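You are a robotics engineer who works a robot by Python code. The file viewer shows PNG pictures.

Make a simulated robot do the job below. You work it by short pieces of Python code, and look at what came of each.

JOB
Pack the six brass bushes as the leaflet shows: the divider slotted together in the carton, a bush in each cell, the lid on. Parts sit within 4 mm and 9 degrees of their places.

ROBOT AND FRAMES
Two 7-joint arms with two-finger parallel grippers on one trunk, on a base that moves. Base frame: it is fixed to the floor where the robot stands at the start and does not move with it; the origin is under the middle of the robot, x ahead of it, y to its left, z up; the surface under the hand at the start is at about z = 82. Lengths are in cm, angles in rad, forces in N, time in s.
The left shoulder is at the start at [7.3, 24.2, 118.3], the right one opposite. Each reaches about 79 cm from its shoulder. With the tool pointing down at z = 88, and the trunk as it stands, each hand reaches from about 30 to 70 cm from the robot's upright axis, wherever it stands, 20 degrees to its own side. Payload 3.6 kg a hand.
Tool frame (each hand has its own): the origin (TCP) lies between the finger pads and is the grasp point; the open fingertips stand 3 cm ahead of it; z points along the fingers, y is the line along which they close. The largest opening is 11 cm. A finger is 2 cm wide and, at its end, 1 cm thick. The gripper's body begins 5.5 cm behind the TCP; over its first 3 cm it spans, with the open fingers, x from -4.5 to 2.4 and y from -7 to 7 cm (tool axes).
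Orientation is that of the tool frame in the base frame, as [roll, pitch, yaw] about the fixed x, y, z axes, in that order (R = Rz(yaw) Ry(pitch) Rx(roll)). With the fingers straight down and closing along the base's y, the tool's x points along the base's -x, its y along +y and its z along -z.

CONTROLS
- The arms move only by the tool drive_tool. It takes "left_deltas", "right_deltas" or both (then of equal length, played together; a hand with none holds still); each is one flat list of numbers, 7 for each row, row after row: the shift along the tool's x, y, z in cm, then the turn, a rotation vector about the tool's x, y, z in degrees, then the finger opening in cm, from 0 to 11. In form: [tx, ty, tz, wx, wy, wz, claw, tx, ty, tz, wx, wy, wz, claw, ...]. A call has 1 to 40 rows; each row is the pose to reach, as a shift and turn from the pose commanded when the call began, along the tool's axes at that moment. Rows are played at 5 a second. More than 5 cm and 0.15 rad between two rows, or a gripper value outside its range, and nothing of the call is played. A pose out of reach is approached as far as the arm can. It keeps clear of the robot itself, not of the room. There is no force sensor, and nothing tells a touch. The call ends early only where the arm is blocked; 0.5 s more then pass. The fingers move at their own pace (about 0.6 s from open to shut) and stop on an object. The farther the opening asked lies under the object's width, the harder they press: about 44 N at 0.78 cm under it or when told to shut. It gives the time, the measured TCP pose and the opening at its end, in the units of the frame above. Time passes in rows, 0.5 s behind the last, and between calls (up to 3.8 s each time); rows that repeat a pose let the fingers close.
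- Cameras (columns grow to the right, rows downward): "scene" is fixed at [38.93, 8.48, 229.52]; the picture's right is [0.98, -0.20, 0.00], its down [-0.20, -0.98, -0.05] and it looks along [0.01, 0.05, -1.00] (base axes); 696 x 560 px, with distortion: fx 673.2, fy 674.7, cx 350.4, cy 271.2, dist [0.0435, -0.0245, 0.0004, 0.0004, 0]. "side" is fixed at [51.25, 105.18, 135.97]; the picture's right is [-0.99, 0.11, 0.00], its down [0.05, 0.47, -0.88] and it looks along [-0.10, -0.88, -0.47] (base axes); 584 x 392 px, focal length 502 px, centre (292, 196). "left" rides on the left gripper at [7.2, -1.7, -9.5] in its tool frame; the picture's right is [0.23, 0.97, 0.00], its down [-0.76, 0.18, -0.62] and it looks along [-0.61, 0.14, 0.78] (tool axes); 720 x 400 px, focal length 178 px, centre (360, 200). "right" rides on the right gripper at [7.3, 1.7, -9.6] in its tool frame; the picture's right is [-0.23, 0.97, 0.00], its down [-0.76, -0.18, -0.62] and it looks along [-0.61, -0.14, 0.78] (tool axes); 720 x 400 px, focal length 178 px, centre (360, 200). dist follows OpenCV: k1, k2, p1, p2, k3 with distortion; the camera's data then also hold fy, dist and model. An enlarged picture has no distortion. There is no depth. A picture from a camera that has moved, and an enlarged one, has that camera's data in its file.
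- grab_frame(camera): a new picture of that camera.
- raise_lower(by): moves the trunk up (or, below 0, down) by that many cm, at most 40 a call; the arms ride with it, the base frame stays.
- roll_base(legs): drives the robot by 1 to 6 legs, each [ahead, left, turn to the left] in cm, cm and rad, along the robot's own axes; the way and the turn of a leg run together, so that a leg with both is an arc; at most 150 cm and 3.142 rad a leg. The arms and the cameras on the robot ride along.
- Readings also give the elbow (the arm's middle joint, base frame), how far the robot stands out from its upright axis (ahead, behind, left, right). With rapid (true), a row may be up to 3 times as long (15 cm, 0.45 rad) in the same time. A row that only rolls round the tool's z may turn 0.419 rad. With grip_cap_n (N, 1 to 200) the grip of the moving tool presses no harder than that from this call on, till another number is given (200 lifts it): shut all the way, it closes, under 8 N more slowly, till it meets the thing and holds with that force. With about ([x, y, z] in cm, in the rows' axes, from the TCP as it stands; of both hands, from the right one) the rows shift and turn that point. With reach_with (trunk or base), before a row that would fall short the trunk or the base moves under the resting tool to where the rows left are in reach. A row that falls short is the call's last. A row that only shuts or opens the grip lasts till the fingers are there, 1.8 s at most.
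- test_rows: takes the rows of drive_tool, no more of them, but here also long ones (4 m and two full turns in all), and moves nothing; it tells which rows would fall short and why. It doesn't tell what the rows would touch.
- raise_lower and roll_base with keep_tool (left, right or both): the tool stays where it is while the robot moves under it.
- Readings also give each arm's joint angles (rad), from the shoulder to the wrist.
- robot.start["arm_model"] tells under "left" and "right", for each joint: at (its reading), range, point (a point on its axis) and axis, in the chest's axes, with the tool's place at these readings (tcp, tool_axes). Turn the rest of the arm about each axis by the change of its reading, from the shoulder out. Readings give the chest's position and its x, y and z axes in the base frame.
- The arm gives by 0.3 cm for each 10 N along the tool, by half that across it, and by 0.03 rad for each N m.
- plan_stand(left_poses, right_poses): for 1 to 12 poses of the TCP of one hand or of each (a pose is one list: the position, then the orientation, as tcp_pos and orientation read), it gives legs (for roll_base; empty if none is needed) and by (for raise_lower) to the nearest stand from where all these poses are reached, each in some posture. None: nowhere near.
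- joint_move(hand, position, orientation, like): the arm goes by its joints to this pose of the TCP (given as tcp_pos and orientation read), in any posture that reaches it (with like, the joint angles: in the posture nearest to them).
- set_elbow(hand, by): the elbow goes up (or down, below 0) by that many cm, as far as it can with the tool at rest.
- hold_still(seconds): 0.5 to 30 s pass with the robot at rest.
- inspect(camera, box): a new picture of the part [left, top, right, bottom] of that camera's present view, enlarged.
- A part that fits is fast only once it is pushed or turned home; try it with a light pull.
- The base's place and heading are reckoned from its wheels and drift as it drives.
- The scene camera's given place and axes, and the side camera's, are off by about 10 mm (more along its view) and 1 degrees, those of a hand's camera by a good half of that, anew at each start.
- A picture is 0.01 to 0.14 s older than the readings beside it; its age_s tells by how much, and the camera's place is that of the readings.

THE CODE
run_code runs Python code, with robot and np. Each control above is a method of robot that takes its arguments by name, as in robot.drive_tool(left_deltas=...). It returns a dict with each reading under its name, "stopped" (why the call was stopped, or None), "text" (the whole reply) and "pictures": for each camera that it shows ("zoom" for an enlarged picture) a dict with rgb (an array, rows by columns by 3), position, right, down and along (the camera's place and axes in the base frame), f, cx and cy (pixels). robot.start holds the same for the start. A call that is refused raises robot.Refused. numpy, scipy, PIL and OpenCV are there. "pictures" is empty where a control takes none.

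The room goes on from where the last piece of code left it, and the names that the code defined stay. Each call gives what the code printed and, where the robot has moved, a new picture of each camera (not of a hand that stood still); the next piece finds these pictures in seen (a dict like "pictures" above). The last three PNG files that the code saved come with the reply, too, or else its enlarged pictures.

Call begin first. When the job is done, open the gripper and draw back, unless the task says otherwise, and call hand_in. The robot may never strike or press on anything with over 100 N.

Request:
begin()

```text
The code runs in /workdir/runs/start0.
t: 0.0
left_tcp_pos: [34.46, 29.98, 114.38]
left_orientation: [3.141, -0.001, -3.141]
left_finger_gap: 10.97
left_joint angles: [2.258, 1.23, -1.602, 2.238, 2.861, -2.304, 1.908]
left_elbow: [18.45, 52.46, 124.9]
right_tcp_pos: [43.74, -5.4, 114.68]
right_orientation: [3.141, -0.002, 3.141]
right_finger_gap: 11.0
right_joint angles: [2.248, 0.363, -1.73, 1.714, -1.676, 1.871, -2.435]
right_elbow: [33.55, -32.58, 132.87]
trunk travel left (down, up): [-29.9, 46.4]
robot x, y, heading: [-0.31, -0.01, -0.001]
stands out: [49.6, 27.3, 59.1, 38.7]
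chest position: [5.4, 0.05, 118.66]
chest axes: [[0.9888, 0.0, -0.149], [0.0, 1.0, -0.0001], [0.149, 0.0001, 0.9888]]
at 0 s; pictures: scene, right, left, side
```

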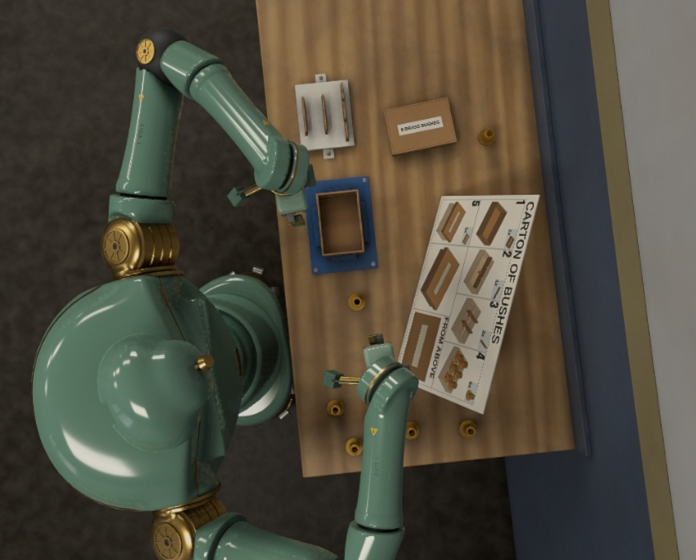

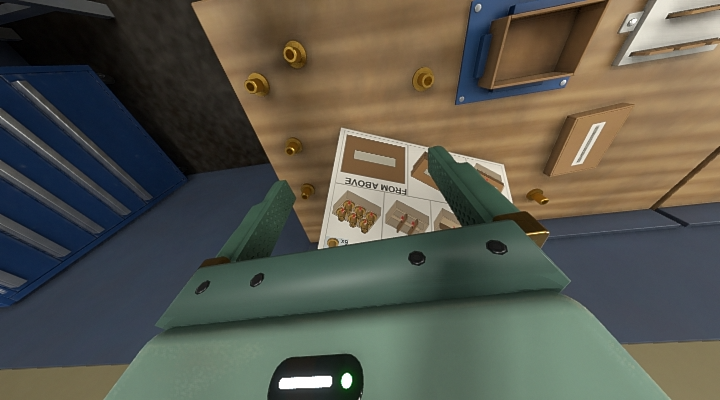

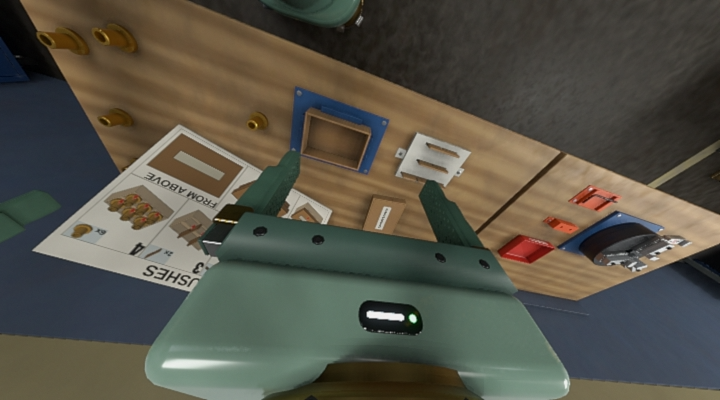

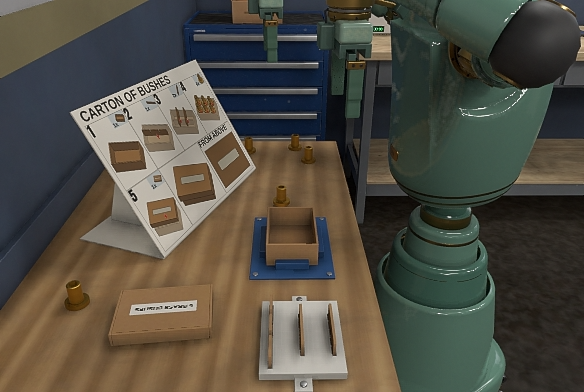

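```python
from PIL import Image
import cv2
def save(p,name):
    Image.fromarray(p['rgb'] if isinstance(p,dict) else p).save(name)
r=robot.inspect(camera='scene',box=[390,180,560,420]); z=r['pictures']['zoom']; print(z['rgb'].shape); 
Image.fromarray(np.rot90(z['rgb'],1)).save('leaf.png')
r=robot.inspect(camera='side',box=[60,50,270,270]); save(r['pictures']['zoom'],'leaf2.png')
r=robot.inspect(camera='side',box=[230,180,370,392]); save(r['pictures']['zoom'],'parts.png')
print(r['text'])
print(robot.start.keys())
print(robot.start['arm_model'])
```

```text
(562, 696, 3)
1.85 times; it has an f, cx and cy of its own
dict_keys(['stopped', 'text', 't', 'left_tcp_pos', 'left_orientation', 'left_finger_gap', 'left_joint angles', 'left_elbow', 'right_tcp_pos', 'right_orientation', 'right_finger_gap', 'right_joint angles', 'right_elbow', 'trunk travel left (down, up)', 'robot x, y, heading', 'stands out', 'chest position', 'chest axes', 'pictures', 'arm_model'])
{'left': {'at': [2.25811, 1.23116, -1.60169, 2.23838, 2.8599, -2.30471, 1.90799], 'range': [[-1.15192, 2.96706], [-0.40143, 2.56563], [-2.56563, 2.56563], [0.03491, 2.51327], [-2.86234, 2.86234], [-2.86234, 2.86234], [-3.00197, 3.00197]], 'point': [[1.94, 17.35, 0.02], [1.94, 24.16, 0.02], [4.35, 32.98, 2.0], [12.15, 52.6, 8.3], [18.03, 46.37, 12.77], [26.41, 29.82, 19.04], [27.24, 29.81, 13.6]], 'axis': [[0.0, -1.0, -0.0001], [-0.6348, -0.0001, 0.7727], [-0.2574, -0.9429, -0.2116], [0.612, 0.0104, -0.7908], [-0.428, 0.8452, -0.3201], [-0.8832, 0.2855, 0.3721], [-0.1495, 0.0005, 0.9888]], 'slides': [False, False, False, False, False, False, False], 'tcp': [29.26, 29.81, 0.25], 'tool_axes': [[-0.9888, -0.0016, -0.1495], [-0.0015, 1.0, -0.0008], [0.1495, -0.0005, -0.9888]]}, 'right': {'at': [2.24711, 0.36373, -1.73014, 1.71479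, -1.67587, 1.87152, -2.43456], 'range': [[-1.15192, 2.96706], [-0.40143, 2.56563], [-2.56563, 2.56563], [0.03491, 2.51327], [-2.86234, 2.86234], [-2.86234, 2.86234], [-3.00197, 3.00197]], 'point': [[1.94, -17.38, 0.02], [1.94, -24.19, 0.02], [8.76, -27.52, 5.49], [25.76, -32.6, 18.56], [30.46, -24.35, 20.39], [35.64, -5.47, 20.62], [36.46, -5.47, 15.18]], 'axis': [[0.0, -1.0, -0.0001], [0.6263, 0.0001, -0.7796], [0.7286, -0.3559, 0.5853], [-0.5744, 0.1482, 0.8051], [0.2649, 0.9642, 0.0114], [-0.4823, 0.6581, -0.5782], [0.1484, 0.0, -0.9889]], 'slides': [False, False, False, False, False, False, False], 'tcp': [38.46, -5.47, 1.83], 'tool_axes': [[-0.9889, -0.0005, -0.1484], [-0.0005, 1.0, -0.0001], [0.1484, 0.0, -0.9889]]}}
at 0 s; pictures: leaf.png, leaf2.png, parts.png
```

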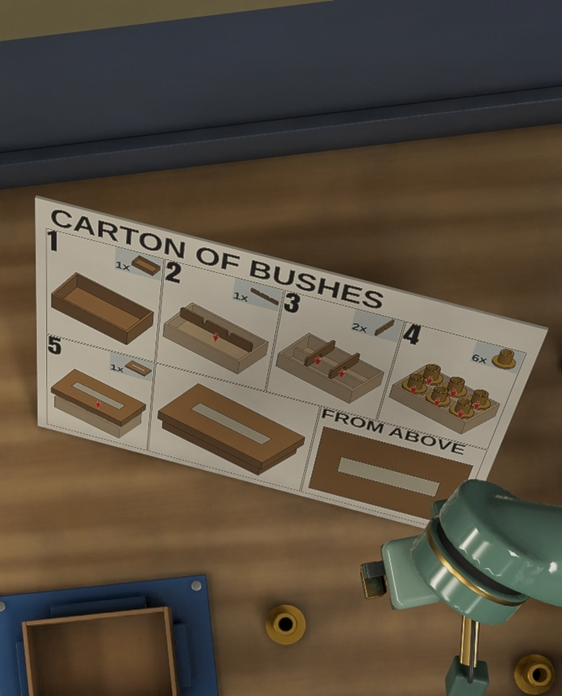

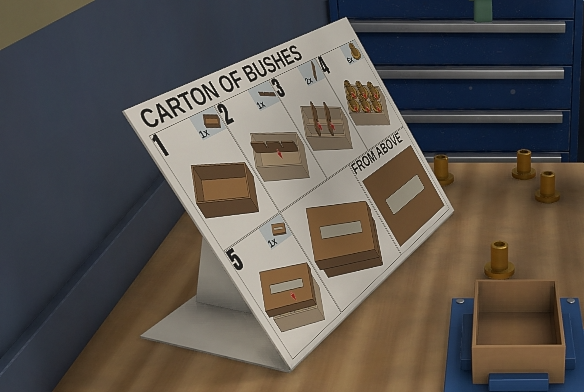

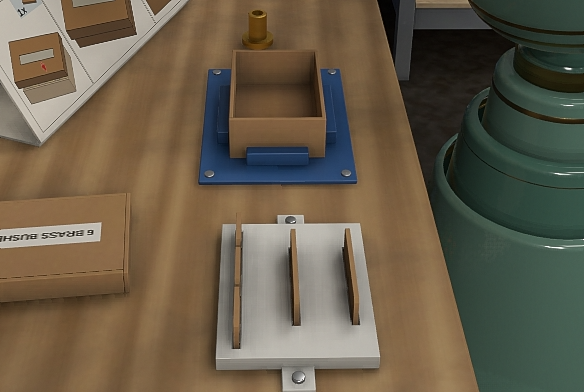

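```python
def zoom(cam,box,name,rot=0):
    r=robot.inspect(camera=cam,box=box); z=r['pictures']['zoom']
    Image.fromarray(np.ascontiguousarray(np.rot90(z['rgb'],rot))).save(name); return z
z=zoom('scene',[455,190,540,305],'a.png',1)
z=zoom('scene',[430,290,520,410],'b.png',1)
z=zoom('scene',[395,190,485,310],'c.png',1)
print({k:v for k,v in z.items() if k!='rgb'})
print({k:v for k,v in seen['scene'].items() if k!='rgb'} if 'seen' in globals() and seen else None)
print({c:{k:v for k,v in p.items() if k!='rgb'} for c,p in robot.start['pictures'].items()})
```

```text
{'position': array([ 38.93,   8.48, 229.52]), 'right': array([ 0.9795, -0.2013,  0.    ]), 'down': array([-0.201 , -0.9781, -0.0543]), 'along': array([ 0.0109,  0.0532, -0.9985]), 'f': 3160.0, 'cx': -71.8, 'cy': 380.0, 'age_s': 0.027}
{'position': array([ 38.93,   8.48, 229.52]), 'right': array([ 0.9795, -0.2013,  0.    ]), 'down': array([-0.201 , -0.9781, -0.0543]), 'along': array([ 0.0109,  0.0532, -0.9985]), 'f': 673.2, 'cx': 350.4, 'cy': 271.2, 'fy': 674.7, 'dist': array([ 0.0435, -0.0245,  0.0004,  0.0004,  0.    ]), 'model': 'radial', 'age_s': 0.027}
{'scene': {'position': array([ 38.93,   8.48, 229.52]), 'right': array([ 0.9795, -0.2013,  0.    ]), 'down': array([-0.201 , -0.9781, -0.0543]), 'along': array([ 0.0109,  0.0532, -0.9985]), 'f': 673.2, 'cx': 350.4, 'cy': 271.2, 'fy': 674.7, 'dist': array([ 0.0435, -0.0245,  0.0004,  0.0004,  0.    ]), 'model': 'radial', 'age_s': 0.027}, 'right': {'position': array([ 36.5 ,  -3.71, 124.18]), 'right': array([ 0.2277,  0.9738, -0.0013]), 'down': array([ 0.762 , -0.1774,  0.6228]), 'along': array([ 0.6062, -0.1429, -0.7824]), 'f': 178.3, 'cx': 360.0, 'cy': 200.0, 'age_s': 0.054}, 'left': {'position': array([ 27.11,  28.17, 123.91]), 'right': array([-0.2278,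  0.9737,  0.0011]), 'down': array([0.7618, 0.1774, 0.623 ]), 'along': array([ 0.6064,  0.1428, -0.7821]), 'f': 178.3, 'cx': 360.0, 'cy': 200.0, 'age_s': 0.034}, 'side': {'position': array([ 51.25, 105.18, 135.97]), 'right': array([-0.9939,  0.1104,  0.    ]), 'down': array([ 0.0522,  0.4699, -0.8812]), 'along': array([-0.0972, -0.8758, -0.4728]), 'f': 502.4, 'cx': 292.0, 'cy': 196.0, 'age_s': 0.053}}
at 0 s; pictures: a.png, b.png, c.png
```

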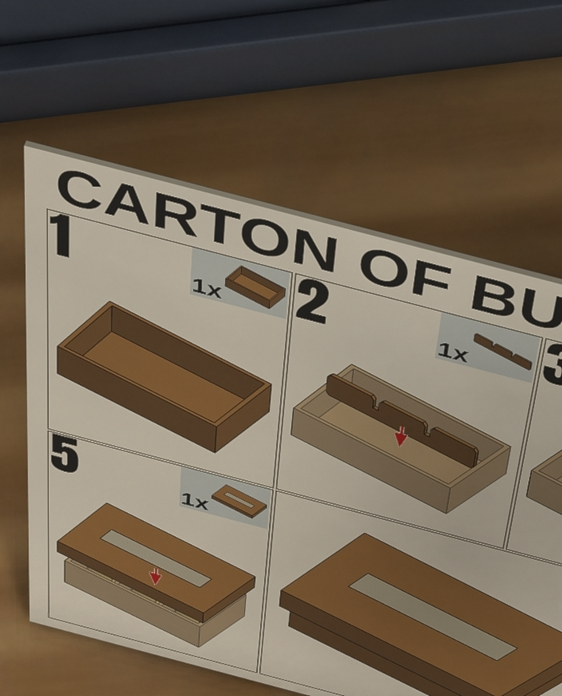

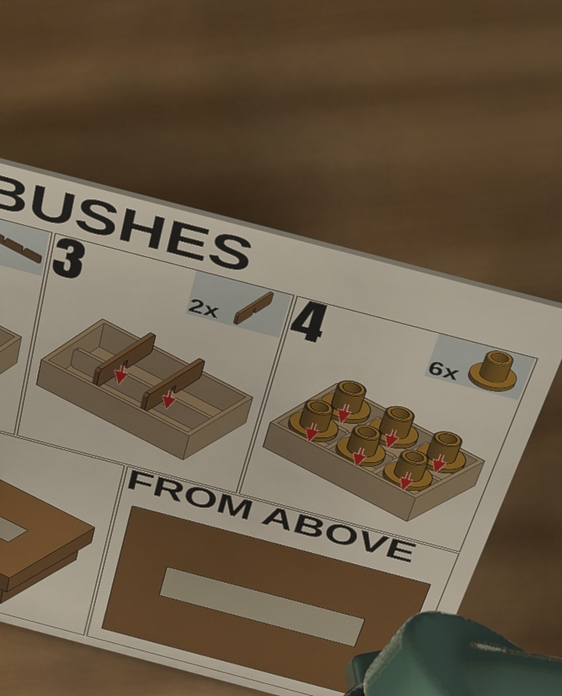

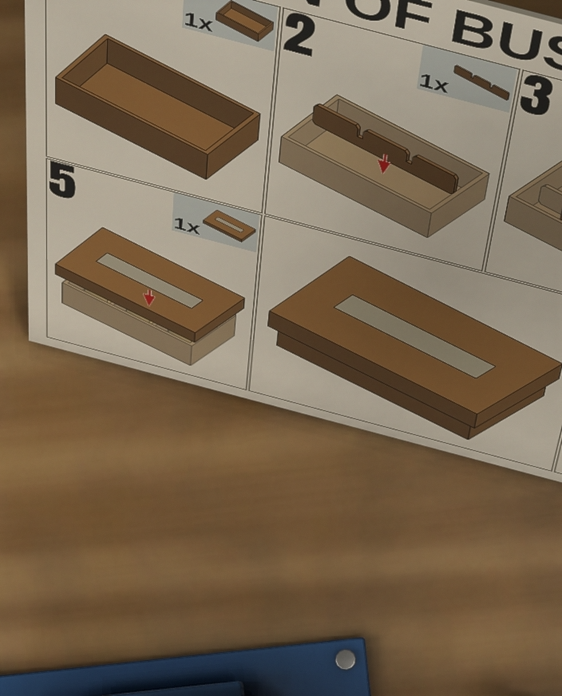

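```python
zc=zoom('scene',[285,170,405,280],'a.png')
zr=zoom('scene',[270,65,390,165],'b.png')
zl=zoom('scene',[380,80,505,170],'c.png')
```

```text
at 0 s; pictures: a.png, b.png, c.png
```

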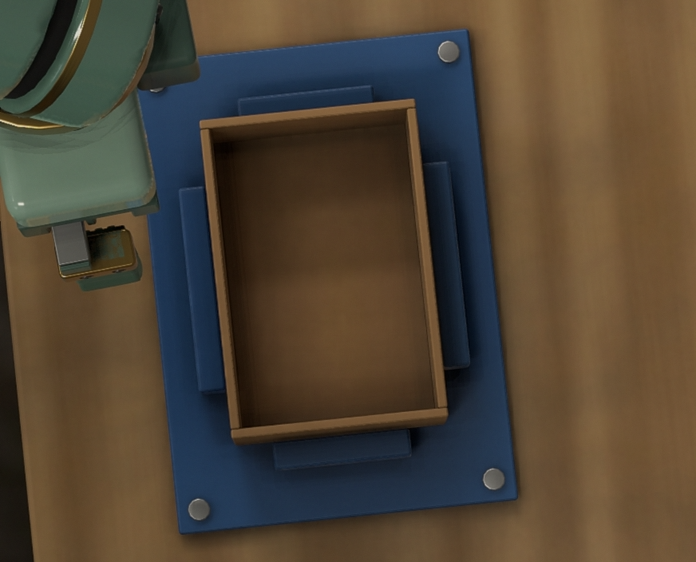

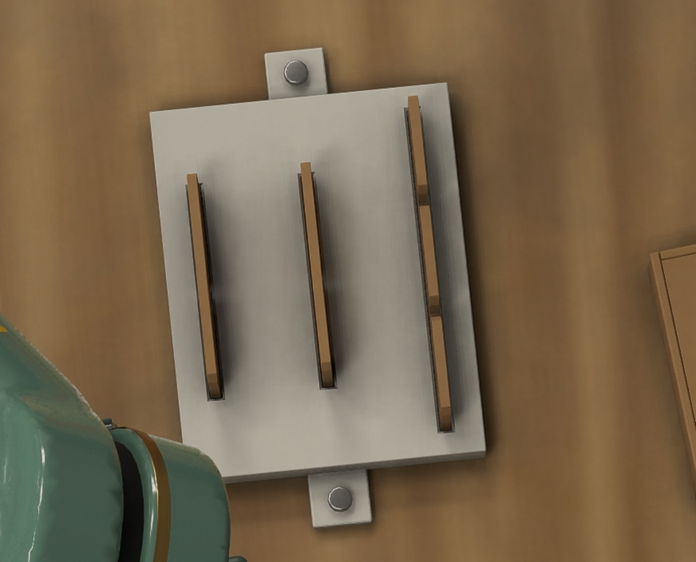

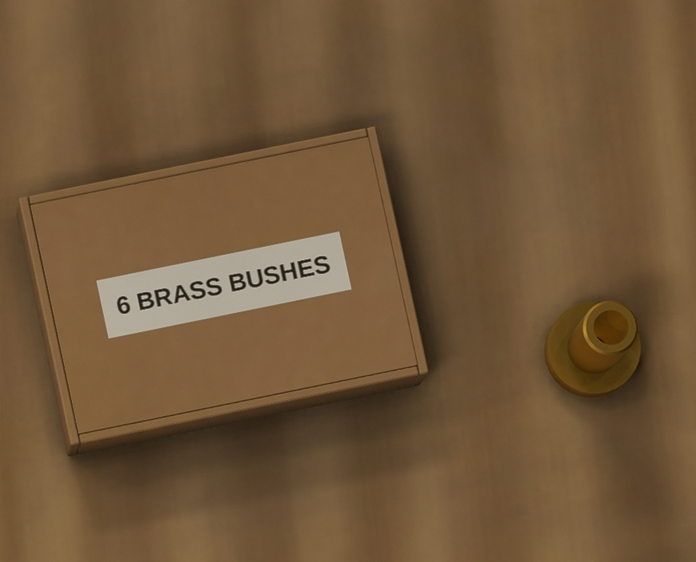

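```python
sc=zoom('side',[240,195,345,290],'a.png')
sr=zoom('side',[245,290,360,392],'b.png')
sl=zoom('side',[55,265,225,355],'c.png')
```

```text
at 0 s; pictures: a.png, b.png, c.png
```

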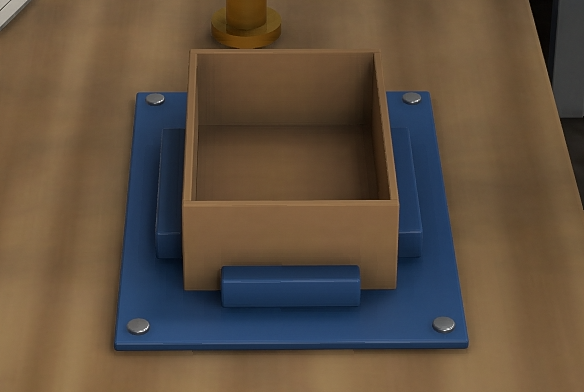

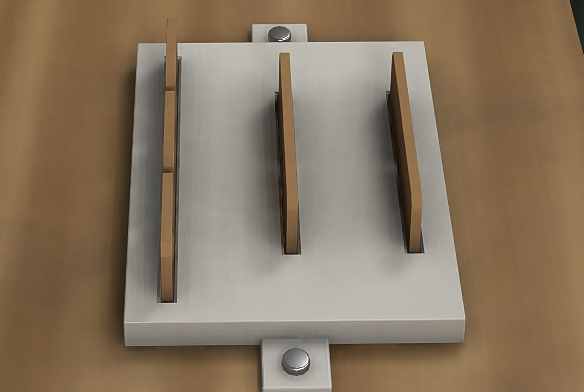

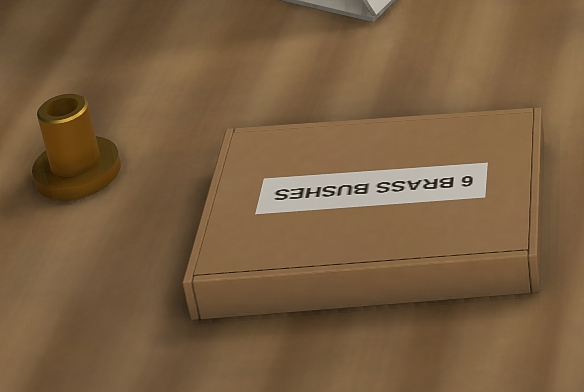

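```python
from scipy.spatial.transform import Rotation as Rot
np.set_printoptions(precision=3,suppress=True,linewidth=160)
def ray(p,u,v):
    if 'dist' in p:
        K=np.array([[p['f'],0,p['cx']],[0,p.get('fy',p['f']),p['cy']],[0,0,1]])
        x,y=cv2.undistortPoints(np.array([[[u,v]]],float),K,np.array(p['dist']))[0,0]
    else:
        x,y=(u-p['cx'])/p['f'],(v-p['cy'])/p['f']
    d=x*np.array(p['right'])+y*np.array(p['down'])+np.array(p['along'])
    return np.array(p['position'],float),d/np.linalg.norm(d)
def onz(p,u,v,z):
    o,d=ray(p,u,v); return o+d*(z-o[2])/d[2]
def tri(obs):
    A=np.zeros((3,3));b=np.zeros(3);rs=[]
    for p,u,v in obs:
        o,d=ray(p,u,v);M=np.eye(3)-np.outer(d,d);A+=M;b+=M@o;rs.append((o,M))
    X=np.linalg.solve(A,b)
    return X,[round(float(np.linalg.norm(M@(X-o))),2) for o,M in rs]
def proj(p,X):
    X=np.atleast_2d(np.array(X,float))-np.array(p['position'])
    c=X@np.array([p['right'],p['down'],p['along']]).T
    x=c[:,0]/c[:,2];y=c[:,1]/c[:,2]
    if 'dist' in p:
        k1,k2,p1,p2,k3=p['dist'];r2=x*x+y*y;k=1+k1*r2+k2*r2**2+k3*r2**3
        x,y=x*k+2*p1*x*y+p2*(r2+2*x*x),y*k+p1*(r2+2*y*y)+2*p2*x*y
    return np.stack([x*p['f']+p['cx'],y*p.get('fy',p['f'])+p['cy']],1)
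print('carton')
C=[]
for a,b in [((200,121),(399,201)),((414,99),(183,202)),((447,408),(190,49)),((231,430),(380,53))]:
    X,e=tri([(zc,*a),(sc,*b)]);print(X,e);C.append(X)
print([np.linalg.norm(C[i]-C[i-1]) for i in range(4)])
print('plate')
for a,b in [((448,51),(138,326)),((493,479),(155,98)),((198,509),(411,98))]:
    print(tri([(zc,*a),(sc,*b)]))
print('rack')
for a,b in [((150,112),(465,318)),((447,83),(124,322)),((485,450),(138,43)),((296,72),(296,360)),((339,498),(279,34))]:
    print(tri([(zr,*a),(sr,*b)]))
print('lid')
L=[]
for a,b in [((19,198),(540,250)),((374,127),(183,277)),((428,372),(226,128)),((68,445),(541,108))]:
    X,e=tri([(zl,*a),(sl,*b)]);print(X,e);L.append(X)
print([np.linalg.norm(L[i]-L[i-1]) for i in range(4)])
print(tri([(zl,609,326),(sl,62,106)]))
S=robot.start['pictures']['scene']
for uv in [(357,301),(335,408),(354,446),(412,430),(468,428),(487,136)]:
    print(onz(S,*uv,83))
```

```text
carton
[37.657 33.458 87.554] [1.02, 1.02]
[46.613 32.649 87.599] [1.09, 1.09]
[45.394 19.767 87.649] [1.13, 1.13]
[36.443 20.615 87.383] [1.11, 1.11]
[np.float64(12.902087972964116), np.float64(8.992727122788315), np.float64(12.939037236821834), np.float64(8.994720849717085)]
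plate
(array([48.712, 35.149, 83.218]), [1.14, 1.14])
(array([46.944, 16.77 , 83.27 ]), [1.21, 1.21])
(array([34.345, 17.942, 83.18 ]), [1.16, 1.16])
rack
(array([37.712, 58.565, 83.594]), [0.91, 0.91])
(array([49.369, 57.485, 83.643]), [1.01, 1.01])
(array([47.966, 43.008, 83.733]), [1.08, 1.08])
(array([43.657, 59.232, 83.034]), [0.96, 0.96])
(array([42.051, 42.376, 83.149]), [1.07, 1.07])
lid
[55.62  49.031 84.923] [1.03, 1.03]
[69.96  49.174 85.039] [1.23, 1.23]
[70.054 39.294 84.87 ] [1.26, 1.26]
[55.697 39.156 84.707] [1.21, 1.21]
[np.float64(9.877848898088978), np.float64(14.341705289647976), np.float64(9.882445235020514), np.float64(14.35903805007158)]
(array([76.912, 39.344, 86.756]), [1.31, 1.31])
[40.632  9.656 83.   ]
[ 31.36  -11.858  83.   ]
[ 33.747 -20.532  83.   ]
[ 46.62  -19.727  83.   ]
[ 58.464 -21.698  83.   ]
[75.885 39.318 83.   ]
at 0 s; pictures: none, as the robot has not moved
```

```python
z=zoom('side',[300,10,410,125],'a.png')
z=zoom('left',[270,70,490,200],'b.png')
z=zoom('right',[210,20,470,200],'c.png')
print(z['rgb'].shape,z['f'])
print({k:v for k,v in robot.start.items() if k not in('pictures','arm_model','text')})
```

```text
(400, 720, 3) 396.3
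{'stopped': None, 't': 0.0, 'left_tcp_pos': [34.46, 29.98, 114.38], 'left_orientation': [3.141, -0.001, -3.141], 'left_finger_gap': 10.97, 'left_joint angles': [2.258, 1.23, -1.602, 2.238, 2.861, -2.304, 1.908], 'left_elbow': [18.45, 52.46, 124.9], 'right_tcp_pos': [43.74, -5.4, 114.68], 'right_orientation': [3.141, -0.002, 3.141], 'right_finger_gap': 11.0, 'right_joint angles': [2.248, 0.363, -1.73, 1.714, -1.676, 1.871, -2.435], 'right_elbow': [33.55, -32.58, 132.87], 'trunk travel left (down, up)': [-29.9, 46.4], 'robot x, y, heading': [-0.31, -0.01, -0.001], 'stands out': [49.6, 27.3, 59.1, 38.7], 'chest position': [5.4, 0.05, 118.66], 'chest axes': [[0.9888, 0.0, -0.149], [0.0, 1.0, -0.0001], [0.149, 0.0001, 0.9888]]}
at 0 s; pictures: a.png, b.png, c.png
```

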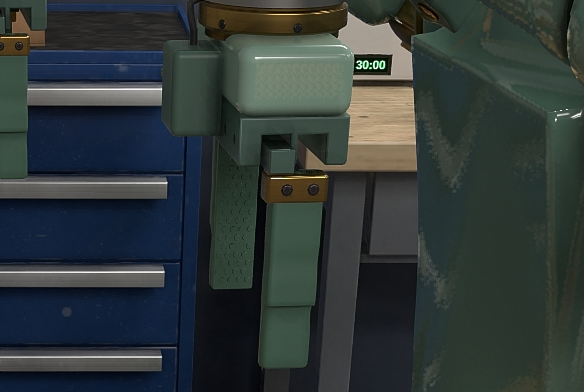

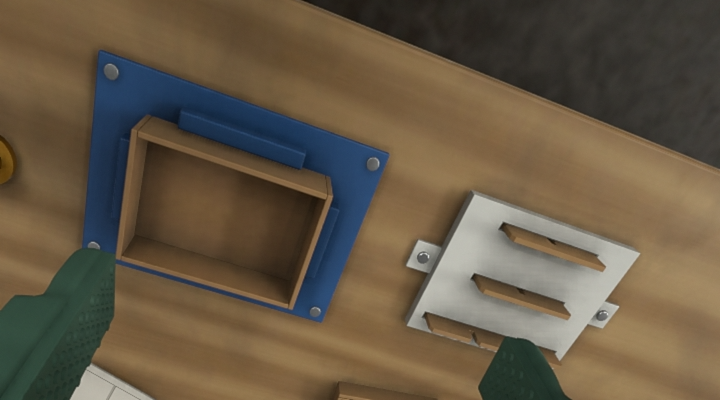

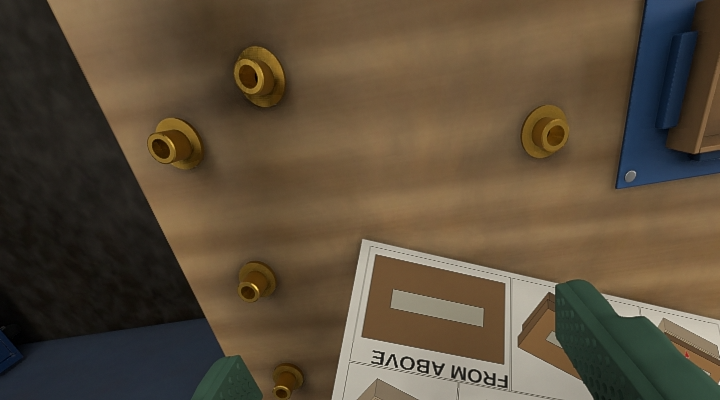

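```python
print('leaflet',[tri([(S,*a),(robot.start['pictures']['side'],*b)]) for a,b in [((541,195),(70,110)),((484,413),(197,61)),((441,196),(163,258))]])
ST=dict(robot.start)
def upd(r):
    for k,v in r.items():
        if k not in('pictures','text'): ST[k]=v
    if r.get('stopped'): print('STOPPED:',r['stopped'])
    return r
def pose(h):
    return np.array(ST[h+'_tcp_pos'],float),Rot.from_euler('xyz',ST[h+'_orientation']).as_matrix()
def Rd(yaw,tilt=0,roll=0):
    # fingers down; yaw deg about z; tilt>0 swings the fingertips away from the camera side; roll about tool x
    return Rot.from_euler('z',yaw,degrees=True).as_matrix()@np.diag([-1.,1,-1])@Rot.from_euler('y',-tilt,degrees=True).as_matrix()@Rot.from_euler('x',roll,degrees=True).as_matrix()
GAP={'left':11.,'right':11.}
CMD={h:pose(h) for h in GAP}
def rows_for(h,wps,step=3.,astep=0.13,base=None,hold=0):
    p0,R0=base if base is not None else CMD[h]
    p,R,g=p0,R0,GAP[h];rows=[]
    for w in wps:
        p1=np.array(w[0],float) if w[0] is not None else p
        R1=w[1] if len(w)>1 and w[1] is not None else R
        g1=w[2] if len(w)>2 and w[2] is not None else g
        st=w[3] if len(w)>3 else step
        rv=Rot.from_matrix(R.T@R1).as_rotvec()
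        n=int(max(1,np.ceil(np.linalg.norm(p1-p)/st),np.ceil(np.linalg.norm(rv)/astep)))
        for i in range(1,n+1):
            s=i/n;pi=p+(p1-p)*s;Ri=R@Rot.from_rotvec(rv*s).as_matrix()
            rows.append(list(R0.T@(pi-p0))+list(Rot.from_matrix(R0.T@Ri).as_rotvec(degrees=True))+[g1])
        p,R,g=p1,R1,g1
    rows+= [rows[-1]]*hold
    return rows,(p,R),g
def flat(rows): return [round(float(x),4) for r in rows for x in r]
def show(h):
    p,R=pose(h);pc,Rc=CMD[h]
    print(h,'t',ST['t'],'tcp',p,'err',p-pc,'rot err deg',Rot.from_matrix(R@Rc.T).as_rotvec(degrees=True),'gap',ST[h+'_finger_gap'],'q',ST[h+'_joint angles'])
def go(h,*wps,step=3.,astep=0.13,hold=0,quiet=False,**kw):
    rows,end,g=rows_for(h,wps,step,astep,hold=hold)
    assert len(rows)<=40,len(rows)
    r=upd(robot.drive_tool(**{h+'_deltas':flat(rows)},**kw))
    CMD[h]=end;GAP[h]=g
    if r.get('stopped') or np.linalg.norm(pose(h)[0]-end[0])>1.0:
        print(r['text']);CMD[h]=pose(h)
    if not quiet: show(h)
    return r
def test(h,*wps,step=4.,astep=0.14):
    rows,end,g=rows_for(h,wps,step,astep)
    print(robot.test_rows(**{h+'_deltas':flat(rows)})['text'])
test('left',([41,27,102],Rd(0)))
test('left',([41,27,102],Rd(-95)))
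test('left',([41,27,102],Rd(85)))
r=go('left',([44,27,102],Rd(0)))
print(r['text'])
```

```text
leaflet [(array([ 77.754,  21.701, 108.942]), [1.16, 1.16]), (array([ 59.342, -14.493, 108.232]), [0.89, 0.89]), (array([64.712, 28.537, 83.117]), [1.44, 1.44])]
every row is in reach
every row is in reach
every row is in reach
left t 1.9 tcp [ 43.91  26.76 101.99] err [-0.09 -0.24 -0.01] rot err deg [0.034 0.115 0.034] gap 10.97 q [1.808, 1.028, -1.587, 2.023, 2.281, -1.962, 1.639]
t: 1.9
left_tcp_pos: [43.91, 26.76, 101.99]
left_orientation: [3.141, -0.002, -3.141]
left_finger_gap: 10.97
left_joint angles: [1.808, 1.028, -1.587, 2.023, 2.281, -1.962, 1.639]
left_elbow: [26.06, 49.5, 119.67]
right_tcp_pos: [43.69, -5.43, 114.71]
right_orientation: [3.141, -0.002, 3.141]
right_finger_gap: 11.0
right_joint angles: [2.248, 0.365, -1.73, 1.716, -1.676, 1.873, -2.435]
right_elbow: [33.55, -32.58, 132.87]
left joints allow a turn about the tool's z of: [5.236, -1.745]
trunk travel left (down, up): [-29.9, 46.4]
robot x, y, heading: [-0.31, -0.01, -0.001]
stands out: [49.6, 27.3, 55.9, 38.8]
chest position: [5.37, 0.05, 118.66]
chest axes: [[0.9889, 0.0, -0.1487], [0.0, 1.0, -0.0001], [0.1487, 0.0001, 0.9889]]
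at 2 s; pictures: scene, left, side
```

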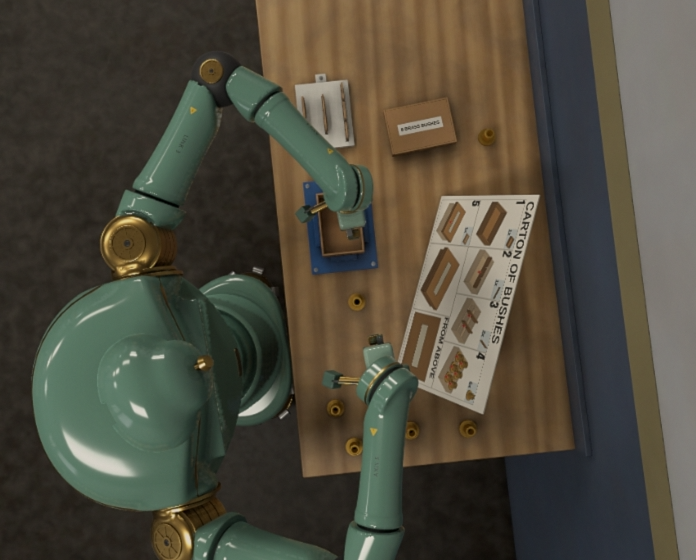

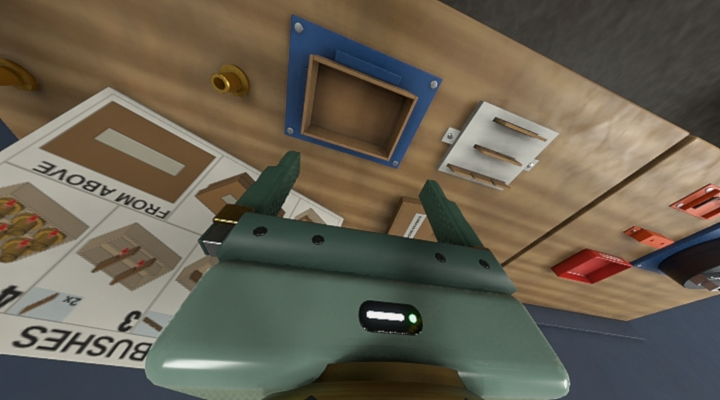

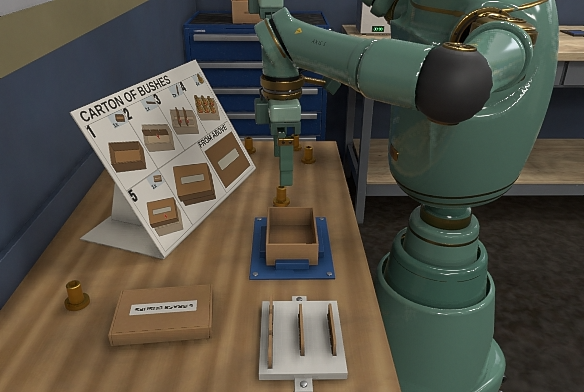

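```python
def camR(p):
    M=np.array([p['right'],p['down'],p['along']],float).T
    U,_,Vt=np.linalg.svd(M);return U@Vt
def mount(h,p,st):
    t=np.array(st[h+'_tcp_pos']);R=Rot.from_euler('xyz',st[h+'_orientation']).as_matrix()
    return R.T@(np.array(p['position'])-t),Rot.from_matrix(R.T@camR(p)).as_euler('xyz',degrees=True)
print(mount('left',robot.start['pictures']['left'],robot.start),mount('left',seen['left'],ST),mount('left',r['pictures']['left'],ST))
print(mount('right',robot.start['pictures']['right'],robot.start))
g=robot.grab_frame(camera='right');print(g['text']);print(mount('right',g['pictures']['right'],ST))
SCR=np.array([[48.7,35.15,83.0],[46.94,16.77,83.0],[34.35,17.94,83.0],[36.1,36.3,83.0]])
def zoomat(cam,u,v,k=6):
    W,H={'left':(720,400),'right':(720,400),'scene':(696,560),'side':(584,392)}[cam]
    w,h=W/k,H/k
    l=min(max(u-w/2,0),W-w);t=min(max(v-h/2,0),H-h)
    return robot.inspect(camera=cam,box=[int(l),int(t),int(l)+int(round(w)),int(t)+int(round(h))])['pictures']['zoom']
def find_screw(z,X):
    im=z['rgb'].astype(np.float32);im=cv2.GaussianBlur(im,(0,0),1.0)
    blue=((im[...,2]-im[...,0])/(im[...,2]+im[...,0]+10))
    m=(blue<0.2).astype(np.uint8)
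    n,lab,stt,cen=cv2.connectedComponentsWithStats(m,connectivity=4)
    uv=proj(z,X)[0];d=np.linalg.norm(np.array(X)-z['position']);rpx=0.43*z['f']/d
    best=None;H,W=m.shape
    for i in range(1,n):
        x,y,w,h,a=stt[i]
        if x==0 or y==0 or x+w>=W or y+h>=H: continue
        if a<0.3*np.pi*rpx**2 or a>5*np.pi*rpx**2: continue
        cs,_=cv2.findContours((lab==i).astype(np.uint8),cv2.RETR_EXTERNAL,cv2.CHAIN_APPROX_NONE)
        hull=cv2.convexHull(cs[0]);M=cv2.moments(hull);c=np.array([M['m10'],M['m01']])/M['m00']
        e=np.linalg.norm(c-uv)
        if e<8*rpx and (best is None or e<best[0]): best=(e,c,hull)
    return best
OBS=[];TILES=[]
def obs_screws(cam):
    p=robot.grab_frame(camera=cam)['pictures'][cam];H,W=p['rgb'].shape[:2];out=[]
    for i,X in enumerate(SCR):
        u,v=proj(p,X)[0]
        if not(8<u<W-8 and 8<v<H-8) or (X-p['position'])@p['along']<0: continue
        z=zoomat(cam,u,v);b=find_screw(z,X)
        if b is None: continue
        e,c,hull=b;im=z['rgb'].copy();cv2.polylines(im,[hull],True,(255,0,0),1)
        im=cv2.getRectSubPix(im,(100,100),tuple(map(float,c)));cv2.putText(im,str(len(OBS)),(2,12),0,0.45,(255,255,0),1);TILES.append(im)
        OBS.append((cam,i,{k:v for k,v in z.items() if k!='rgb'},c));out.append(i)
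    return out
def sheet(tiles,name,n=10):
    t=list(tiles)+[np.zeros_like(tiles[0])]*(-len(tiles)%n)
    save(np.vstack([np.hstack(t[i:i+n]) for i in range(0,len(t),n)]),name)
for c in ['left','right','scene','side']: print(c,obs_screws(c))
sheet(TILES,'a.png',8)
```

```text
Traceback (most recent call last):
  File "code8", line 8, in <module>
    print(mount('left',robot.start['pictures']['left'],robot.start),mount('left',seen['left'],ST),mount('left',r['pictures']['left'],ST))
                                                                                                               ~~~~~~~~~~~~~^^^^^^^^
KeyError: 'left'
at 2 s; pictures: none, as the robot has not moved
```

```python
print(mount('left',robot.start['pictures']['left'],robot.start),mount('left',seen['left'],ST))
print(mount('right',robot.start['pictures']['right'],robot.start))
g=robot.grab_frame(camera='right');print(g['text'],g.keys());print(mount('right',g['pictures']['right'],ST))
SCR=np.array([[48.7,35.15,83.0],[46.94,16.77,83.0],[34.35,17.94,83.0],[36.1,36.3,83.0]])
def zoomat(cam,u,v,k=6):
    W,H={'left':(720,400),'right':(720,400),'scene':(696,560),'side':(584,392)}[cam]
    w,h=W/k,H/k
    l=min(max(u-w/2,0),W-w);t=min(max(v-h/2,0),H-h)
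    return robot.inspect(camera=cam,box=[int(l),int(t),min(W,int(l)+int(round(w))),min(H,int(t)+int(round(h)))])['pictures']['zoom']
def find_screw(z,X):
    im=z['rgb'].astype(np.float32);im=cv2.GaussianBlur(im,(0,0),1.0)
    blue=((im[...,2]-im[...,0])/(im[...,2]+im[...,0]+10))
    m=(blue<0.2).astype(np.uint8)
    n,lab,stt,cen=cv2.connectedComponentsWithStats(m,connectivity=4)
    uv=proj(z,X)[0];d=np.linalg.norm(np.array(X)-z['position']);rpx=0.43*z['f']/d
    best=None;H,W=m.shape
    for i in range(1,n):
        x,y,w,h,a=stt[i]
        if x==0 or y==0 or x+w>=W or y+h>=H: continue
        if a<0.3*np.pi*rpx**2 or a>5*np.pi*rpx**2: continue
        cs,_=cv2.findContours((lab==i).astype(np.uint8),cv2.RETR_EXTERNAL,cv2.CHAIN_APPROX_NONE)
        hull=cv2.convexHull(cs[0]);M=cv2.moments(hull);c=np.array([M['m10'],M['m01']])/M['m00']
        e=np.linalg.norm(c-uv)
        if e<8*rpx and (best is None or e<best[0]): best=(e,c,hull)
    return best
OBS=[];TILES=[]
def obs_screws(cam):
    p=robot.grab_frame(camera=cam)['pictures'][cam];H,W=p['rgb'].shape[:2];out=[]
    for i,X in enumerate(SCR):
        u,v=proj(p,X)[0]
        if not(8<u<W-8 and 8<v<H-8) or (X-p['position'])@p['along']<0: continue
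        z=zoomat(cam,u,v);b=find_screw(z,X)
        if b is None: continue
        e,c,hull=b;im=z['rgb'].copy();cv2.polylines(im,[hull],True,(255,0,0),1)
        im=cv2.getRectSubPix(im,(100,100),tuple(map(float,c)));cv2.putText(im,str(len(OBS)),(2,12),0,0.45,(255,255,0),1);TILES.append(im)
        OBS.append((cam,i,{k:v for k,v in z.items() if k!='rgb'},c));out.append(i)
    return out
def sheet(tiles,name,n=10):
    t=list(tiles)+[np.zeros_like(tiles[0])]*(-len(tiles)%n)
    save(np.vstack([np.hstack(t[i:i+n]) for i in range(0,len(t),n)]),name)
for c in ['left','right','scene','side']: print(c,obs_screws(c))
sheet(TILES,'a.png',8)
for o in OBS: print(o[0],o[1],o[2]['position'],o[2]['along'],o[2]['f'],o[2]['cx'],o[2]['cy'],o[3]-proj(o[2],SCR[o[1]])[0])
```

```text
(array([ 7.361, -1.8  , -9.524]), array([-38.586,   0.02 ,  76.868])) (array([ 7.17 , -1.57 , -9.627]), array([-38.541,  -0.069,  76.813]))
(array([ 7.26 ,  1.691, -9.484]), array([-38.64 ,  -0.083, 103.13 ]))
taken dict_keys(['stopped', 'text', 'taken', 'pictures'])
(array([ 7.26 ,  1.701, -9.474]), array([-38.641,  -0.092, 103.12 ]))
left [0, 1, 2, 3]
right [1]
scene [1, 2, 3]
side [0, 3]
left 0 [ 36.76  25.18 111.63] [ 0.605  0.142 -0.783] 1064.7 121.2 435.8 [-30.77   18.794]
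left 1 [ 36.76  25.18 111.63] [ 0.605  0.142 -0.783] 1064.7 771.9 650.7 [-8.608 36.443]
left 2 [ 36.76  25.18 111.63] [ 0.605  0.142 -0.783] 1064.7 712.2 1194.0 [-20.511  89.875]
left 3 [ 36.76  25.18 111.63] [ 0.605  0.142 -0.783] 1064.7 -129.6 937.3 [-55.226  47.259]
right 1 [ 36.45  -3.73 124.2 ] [ 0.606 -0.143 -0.782] 1064.7 -308.7 835.8 [-62.159  35.946]
scene 1 [ 38.93   8.48 229.52] [ 0.011  0.053 -0.999] 4040.7 182.4 333.0 [-32.025   3.894]
scene 2 [ 38.93   8.48 229.52] [ 0.011  0.053 -0.999] 4040.7 524.1 297.0 [-31.27    1.651]
scene 3 [ 38.93   8.48 229.52] [ 0.011  0.053 -0.999] 4043.5 578.3 793.7 [-29.366   0.845]
side 0 [ 51.25 105.18 135.97] [-0.097 -0.876 -0.473] 3024.6 475.6 -276.6 [-40.367  -6.646]
side 3 [ 51.25 105.18 135.97] [-0.097 -0.876 -0.473] 3024.6 36.1 -270.6 [-35.165  -3.891]
at 2 s; pictures: a.png
```

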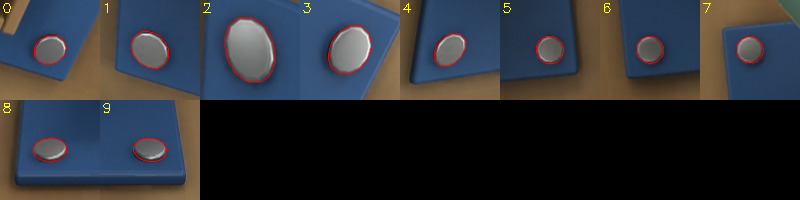

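```python
VIEWS=[]
def snap(h):
    p=robot.grab_frame(camera=h)['pictures'][h]
    VIEWS.append(dict(h=h,p=p,tcp=pose(h),cmd=CMD[h],q=ST[h+'_joint angles']))
    return p
snap('left')
for P,R in [([43,31,98],Rd(45)),([41.5,32,97],Rd(85)),([41,25,103],Rd(85,-15)),([42,26,96],Rd(0,-20)),([43,24,98],Rd(-50)),([41,22,97],Rd(-95)),([41,29,103],Rd(-95,-15))]:
    go('left',(P,R),hold=1);snap('left');print(obs_screws('left'),mount('left',VIEWS[-1]['p'],ST))
sheet(TILES,'a.png',8)
```

```text
left t 4.1 tcp [42.91 30.85 98.05] err [-0.09 -0.15  0.05] rot err deg [-0.267 -0.105  0.069] gap 10.97 q [1.787, 1.154, -1.693, 2.047, 2.14, -1.815, 2.25]
[0, 1, 3] (array([ 7.17 , -1.669, -9.548]), array([-38.54 ,   0.088,  76.821]))
left t 5.9 tcp [41.6  31.76 97.01] err [ 0.1  -0.24  0.01] rot err deg [-0.247 -0.185 -0.168] gap 10.97 q [1.82, 1.208, -1.765, 2.098, 2.098, -1.761, 2.915]
[0, 3] (array([ 7.08 , -1.665, -9.466]), array([-38.573,   0.113,  76.763]))
left t 7.1 tcp [ 40.96  24.84 103.12] err [-0.04 -0.16  0.12] rot err deg [-0.071 -0.027 -0.045] gap 10.97 q [1.888, 1.159, -1.656, 2.119, 2.335, -1.667, 2.932]
[0, 1, 2, 3] (array([ 7.288, -1.783, -9.563]), array([-38.493,  -0.106,  76.886]))
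left t 10.0 tcp [41.95 25.8  96.05] err [-0.05 -0.2   0.05] rot err deg [ 0.032 -0.176 -0.046] gap 10.97 q [1.641, 0.908, -1.604, 1.827, 2.492, -2.1, 1.648]
[0, 2, 3] (array([ 7.237, -1.536, -9.521]), array([-38.447,  -0.068,  76.807]))
left t 12.0 tcp [42.9  23.86 97.95] err [-0.1  -0.14 -0.05] rot err deg [ 0.001 -0.268  0.119] gap 10.97 q [1.496, 0.958, -1.339, 2.077, 2.169, -2.056, 0.92]
[0, 1, 2] (array([ 7.242, -1.58 , -9.708]), array([-38.635,  -0.012,  76.953]))
left t 13.8 tcp [41.03 21.86 97.06] err [ 0.03 -0.14  0.06] rot err deg [-0.179 -0.076 -0.03 ] gap 10.97 q [1.368, 0.915, -1.23, 2.15, 2.166, -2.145, 0.271]
[2] (array([ 7.227, -1.497, -9.474]), array([-38.527,  -0.079,  76.91 ]))
left t 14.9 tcp [ 40.96  28.93 103.13] err [-0.04 -0.07  0.13] rot err deg [-0.214  0.052 -0.136] gap 10.97 q [1.698, 1.011, -1.429, 2.164, 2.443, -2.445, 0.412]
[0, 1, 2, 3] (array([ 7.207, -1.582, -9.37 ]), array([-38.675,  -0.018,  76.761]))
at 15 s; pictures: scene, left, side, a.png
```

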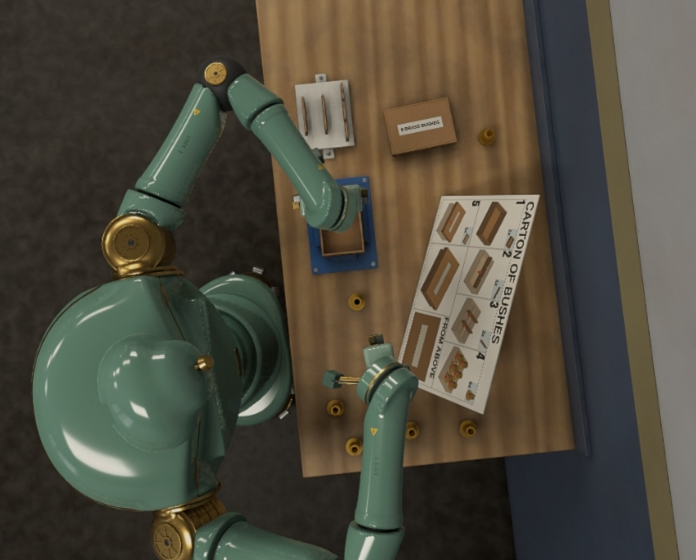

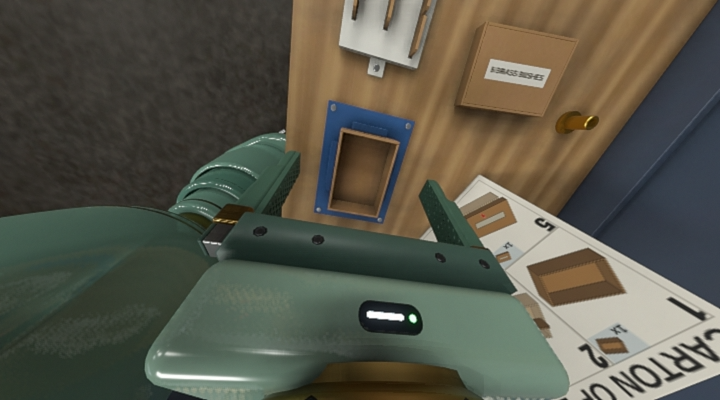

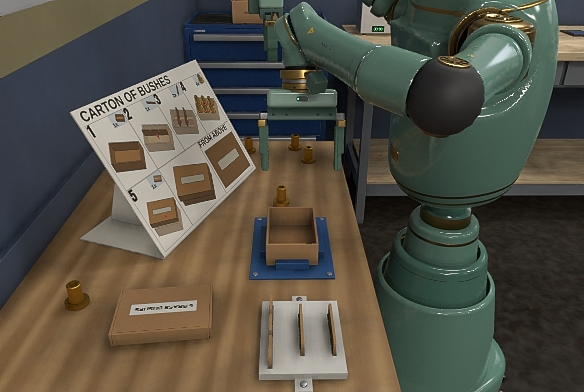

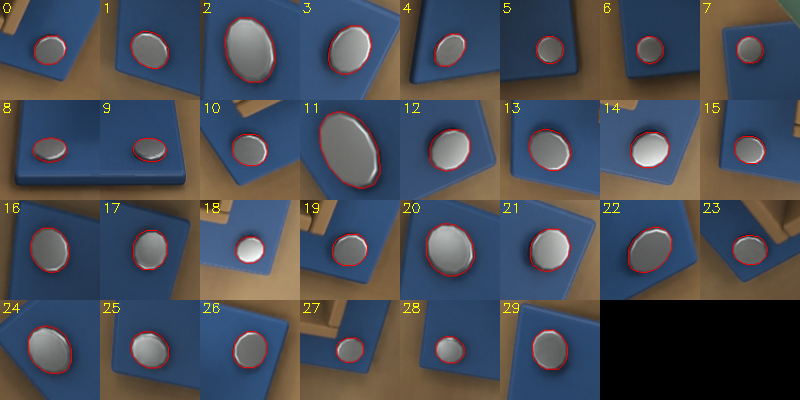

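```python
from scipy.optimize import least_squares
def corr(p,c,pos=None,R=None):
    q=dict(p);R=camR(p) if R is None else R;pos=np.array(p['position']) if pos is None else pos
    q['position']=pos+R@c[:3];R2=R@Rot.from_rotvec(c[3:6]).as_matrix()
    q['right'],q['down'],q['along']=R2.T;return q
MNT={'left':(np.array([7.23,-1.66,-9.53]),Rot.from_euler('xyz',[-38.56,-0.02,76.85],degrees=True).as_matrix())}
def viewof(o):
    return min([v for v in VIEWS if v['h']==o[0]],key=lambda v:np.linalg.norm(v['p']['position']-o[2]['position']))
LO=[o for o in OBS if o[0]=='left']
def camsrc(o,src):
    if src=='cam': return np.array(o[2]['position']),camR(o[2])
    t,R=viewof(o)[src];m,Rm=MNT[o[0]];return t+R@m,R@Rm
for src in ['cam','tcp','cmd']:
    def res(x):
        P=x[6:].reshape(4,3);out=[]
        for o in LO:
            q=corr(o[2],x[:6],*camsrc(o,src));d=np.linalg.norm(P[o[1]]-q['position'])
            out+=list((proj(q,P[o[1]])[0]-o[3])/q['f']*((P[o[1]]-q['position'])@q['along'])**2/d)
        return np.array(out)
    s=least_squares(res,np.r_[np.zeros(6),SCR.ravel()])
    P=s.x[6:].reshape(4,3)
    print(src,'rms cm',np.sqrt(np.mean(s.fun**2)),s.x[:3],np.degrees(s.x[3:6]));print(P,[np.linalg.norm(P[i]-P[i-1]) for i in range(4)])
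```

```text
cam rms cm 0.03172585379764477 [-0.51   0.44  -1.506] [ 0.205  0.207 -0.147]
[[49.417 34.298 83.144]
 [47.906 15.564 83.091]
 [35.108 16.625 83.129]
 [36.636 35.342 83.219]] [np.float64(12.823871041354204), np.float64(18.79562635188496), np.float64(12.84220111794182), np.float64(18.779648131758766)]
tcp rms cm 0.0346580119684795 [-0.315  0.216 -1.268] [ 0.226 -0.274  0.192]
[[49.556 34.335 82.348]
 [47.769 15.424 82.466]
 [34.89  16.612 82.6  ]
 [36.558 35.547 82.345]] [np.float64(13.054359502270046), np.float64(18.995509293945833), np.float64(12.934397193033499), np.float64(19.009688958446027)]
cmd rms cm 0.028345257288968684 [-0.244  0.331 -1.583] [ 0.171 -0.329  0.011]
[[49.48  34.495 82.807]
 [47.819 15.625 82.759]
 [34.926 16.784 82.841]
 [36.574 35.604 82.932]] [np.float64(12.954504545842587), np.float64(18.943465351787967), np.float64(12.94532703939512), np.float64(18.892630704401697)]
at 15 s; pictures: none, as the robot has not moved
```

```python
FING={}
def fingerpics(h,gaps):
    for g in gaps:
        go(h,(None,None,g),hold=2,quiet=True)
        gp=ST[h+'_finger_gap'];p=robot.grab_frame(camera=h)['pictures'][h]
        m,Rm=MNT[h];out=[]
        for sgn in(-1,1):
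            c=Rm.T@(np.array([0,sgn*(gp/2+.5),2.0])-m);u,v=c[0]/c[2]*p['f']+360,c[1]/c[2]*p['f']+200
            out.append(zoomat(h,u,v))
        FING[h,g]=(gp,p,out);print(g,gp)
go('left',([36,36,108],Rd(-95,0)))
fingerpics('left',[11,6,2])
for g,n in zip([11,6,2],'abc'):
    save(np.vstack([z['rgb'] for z in FING['left',g][2]]),n+'.png')
```

```text
left t 16.2 tcp [ 35.93  35.73 107.97] err [-0.07 -0.27 -0.03] rot err deg [-0.189 -0.191  0.256] gap 10.97 q [1.686, 1.403, -1.21, 2.218, 2.616, -2.313, 0.035]
11 10.97
6 6.02
2 2.0
at 19 s; pictures: scene, left, side, a.png, b.png, c.png
```

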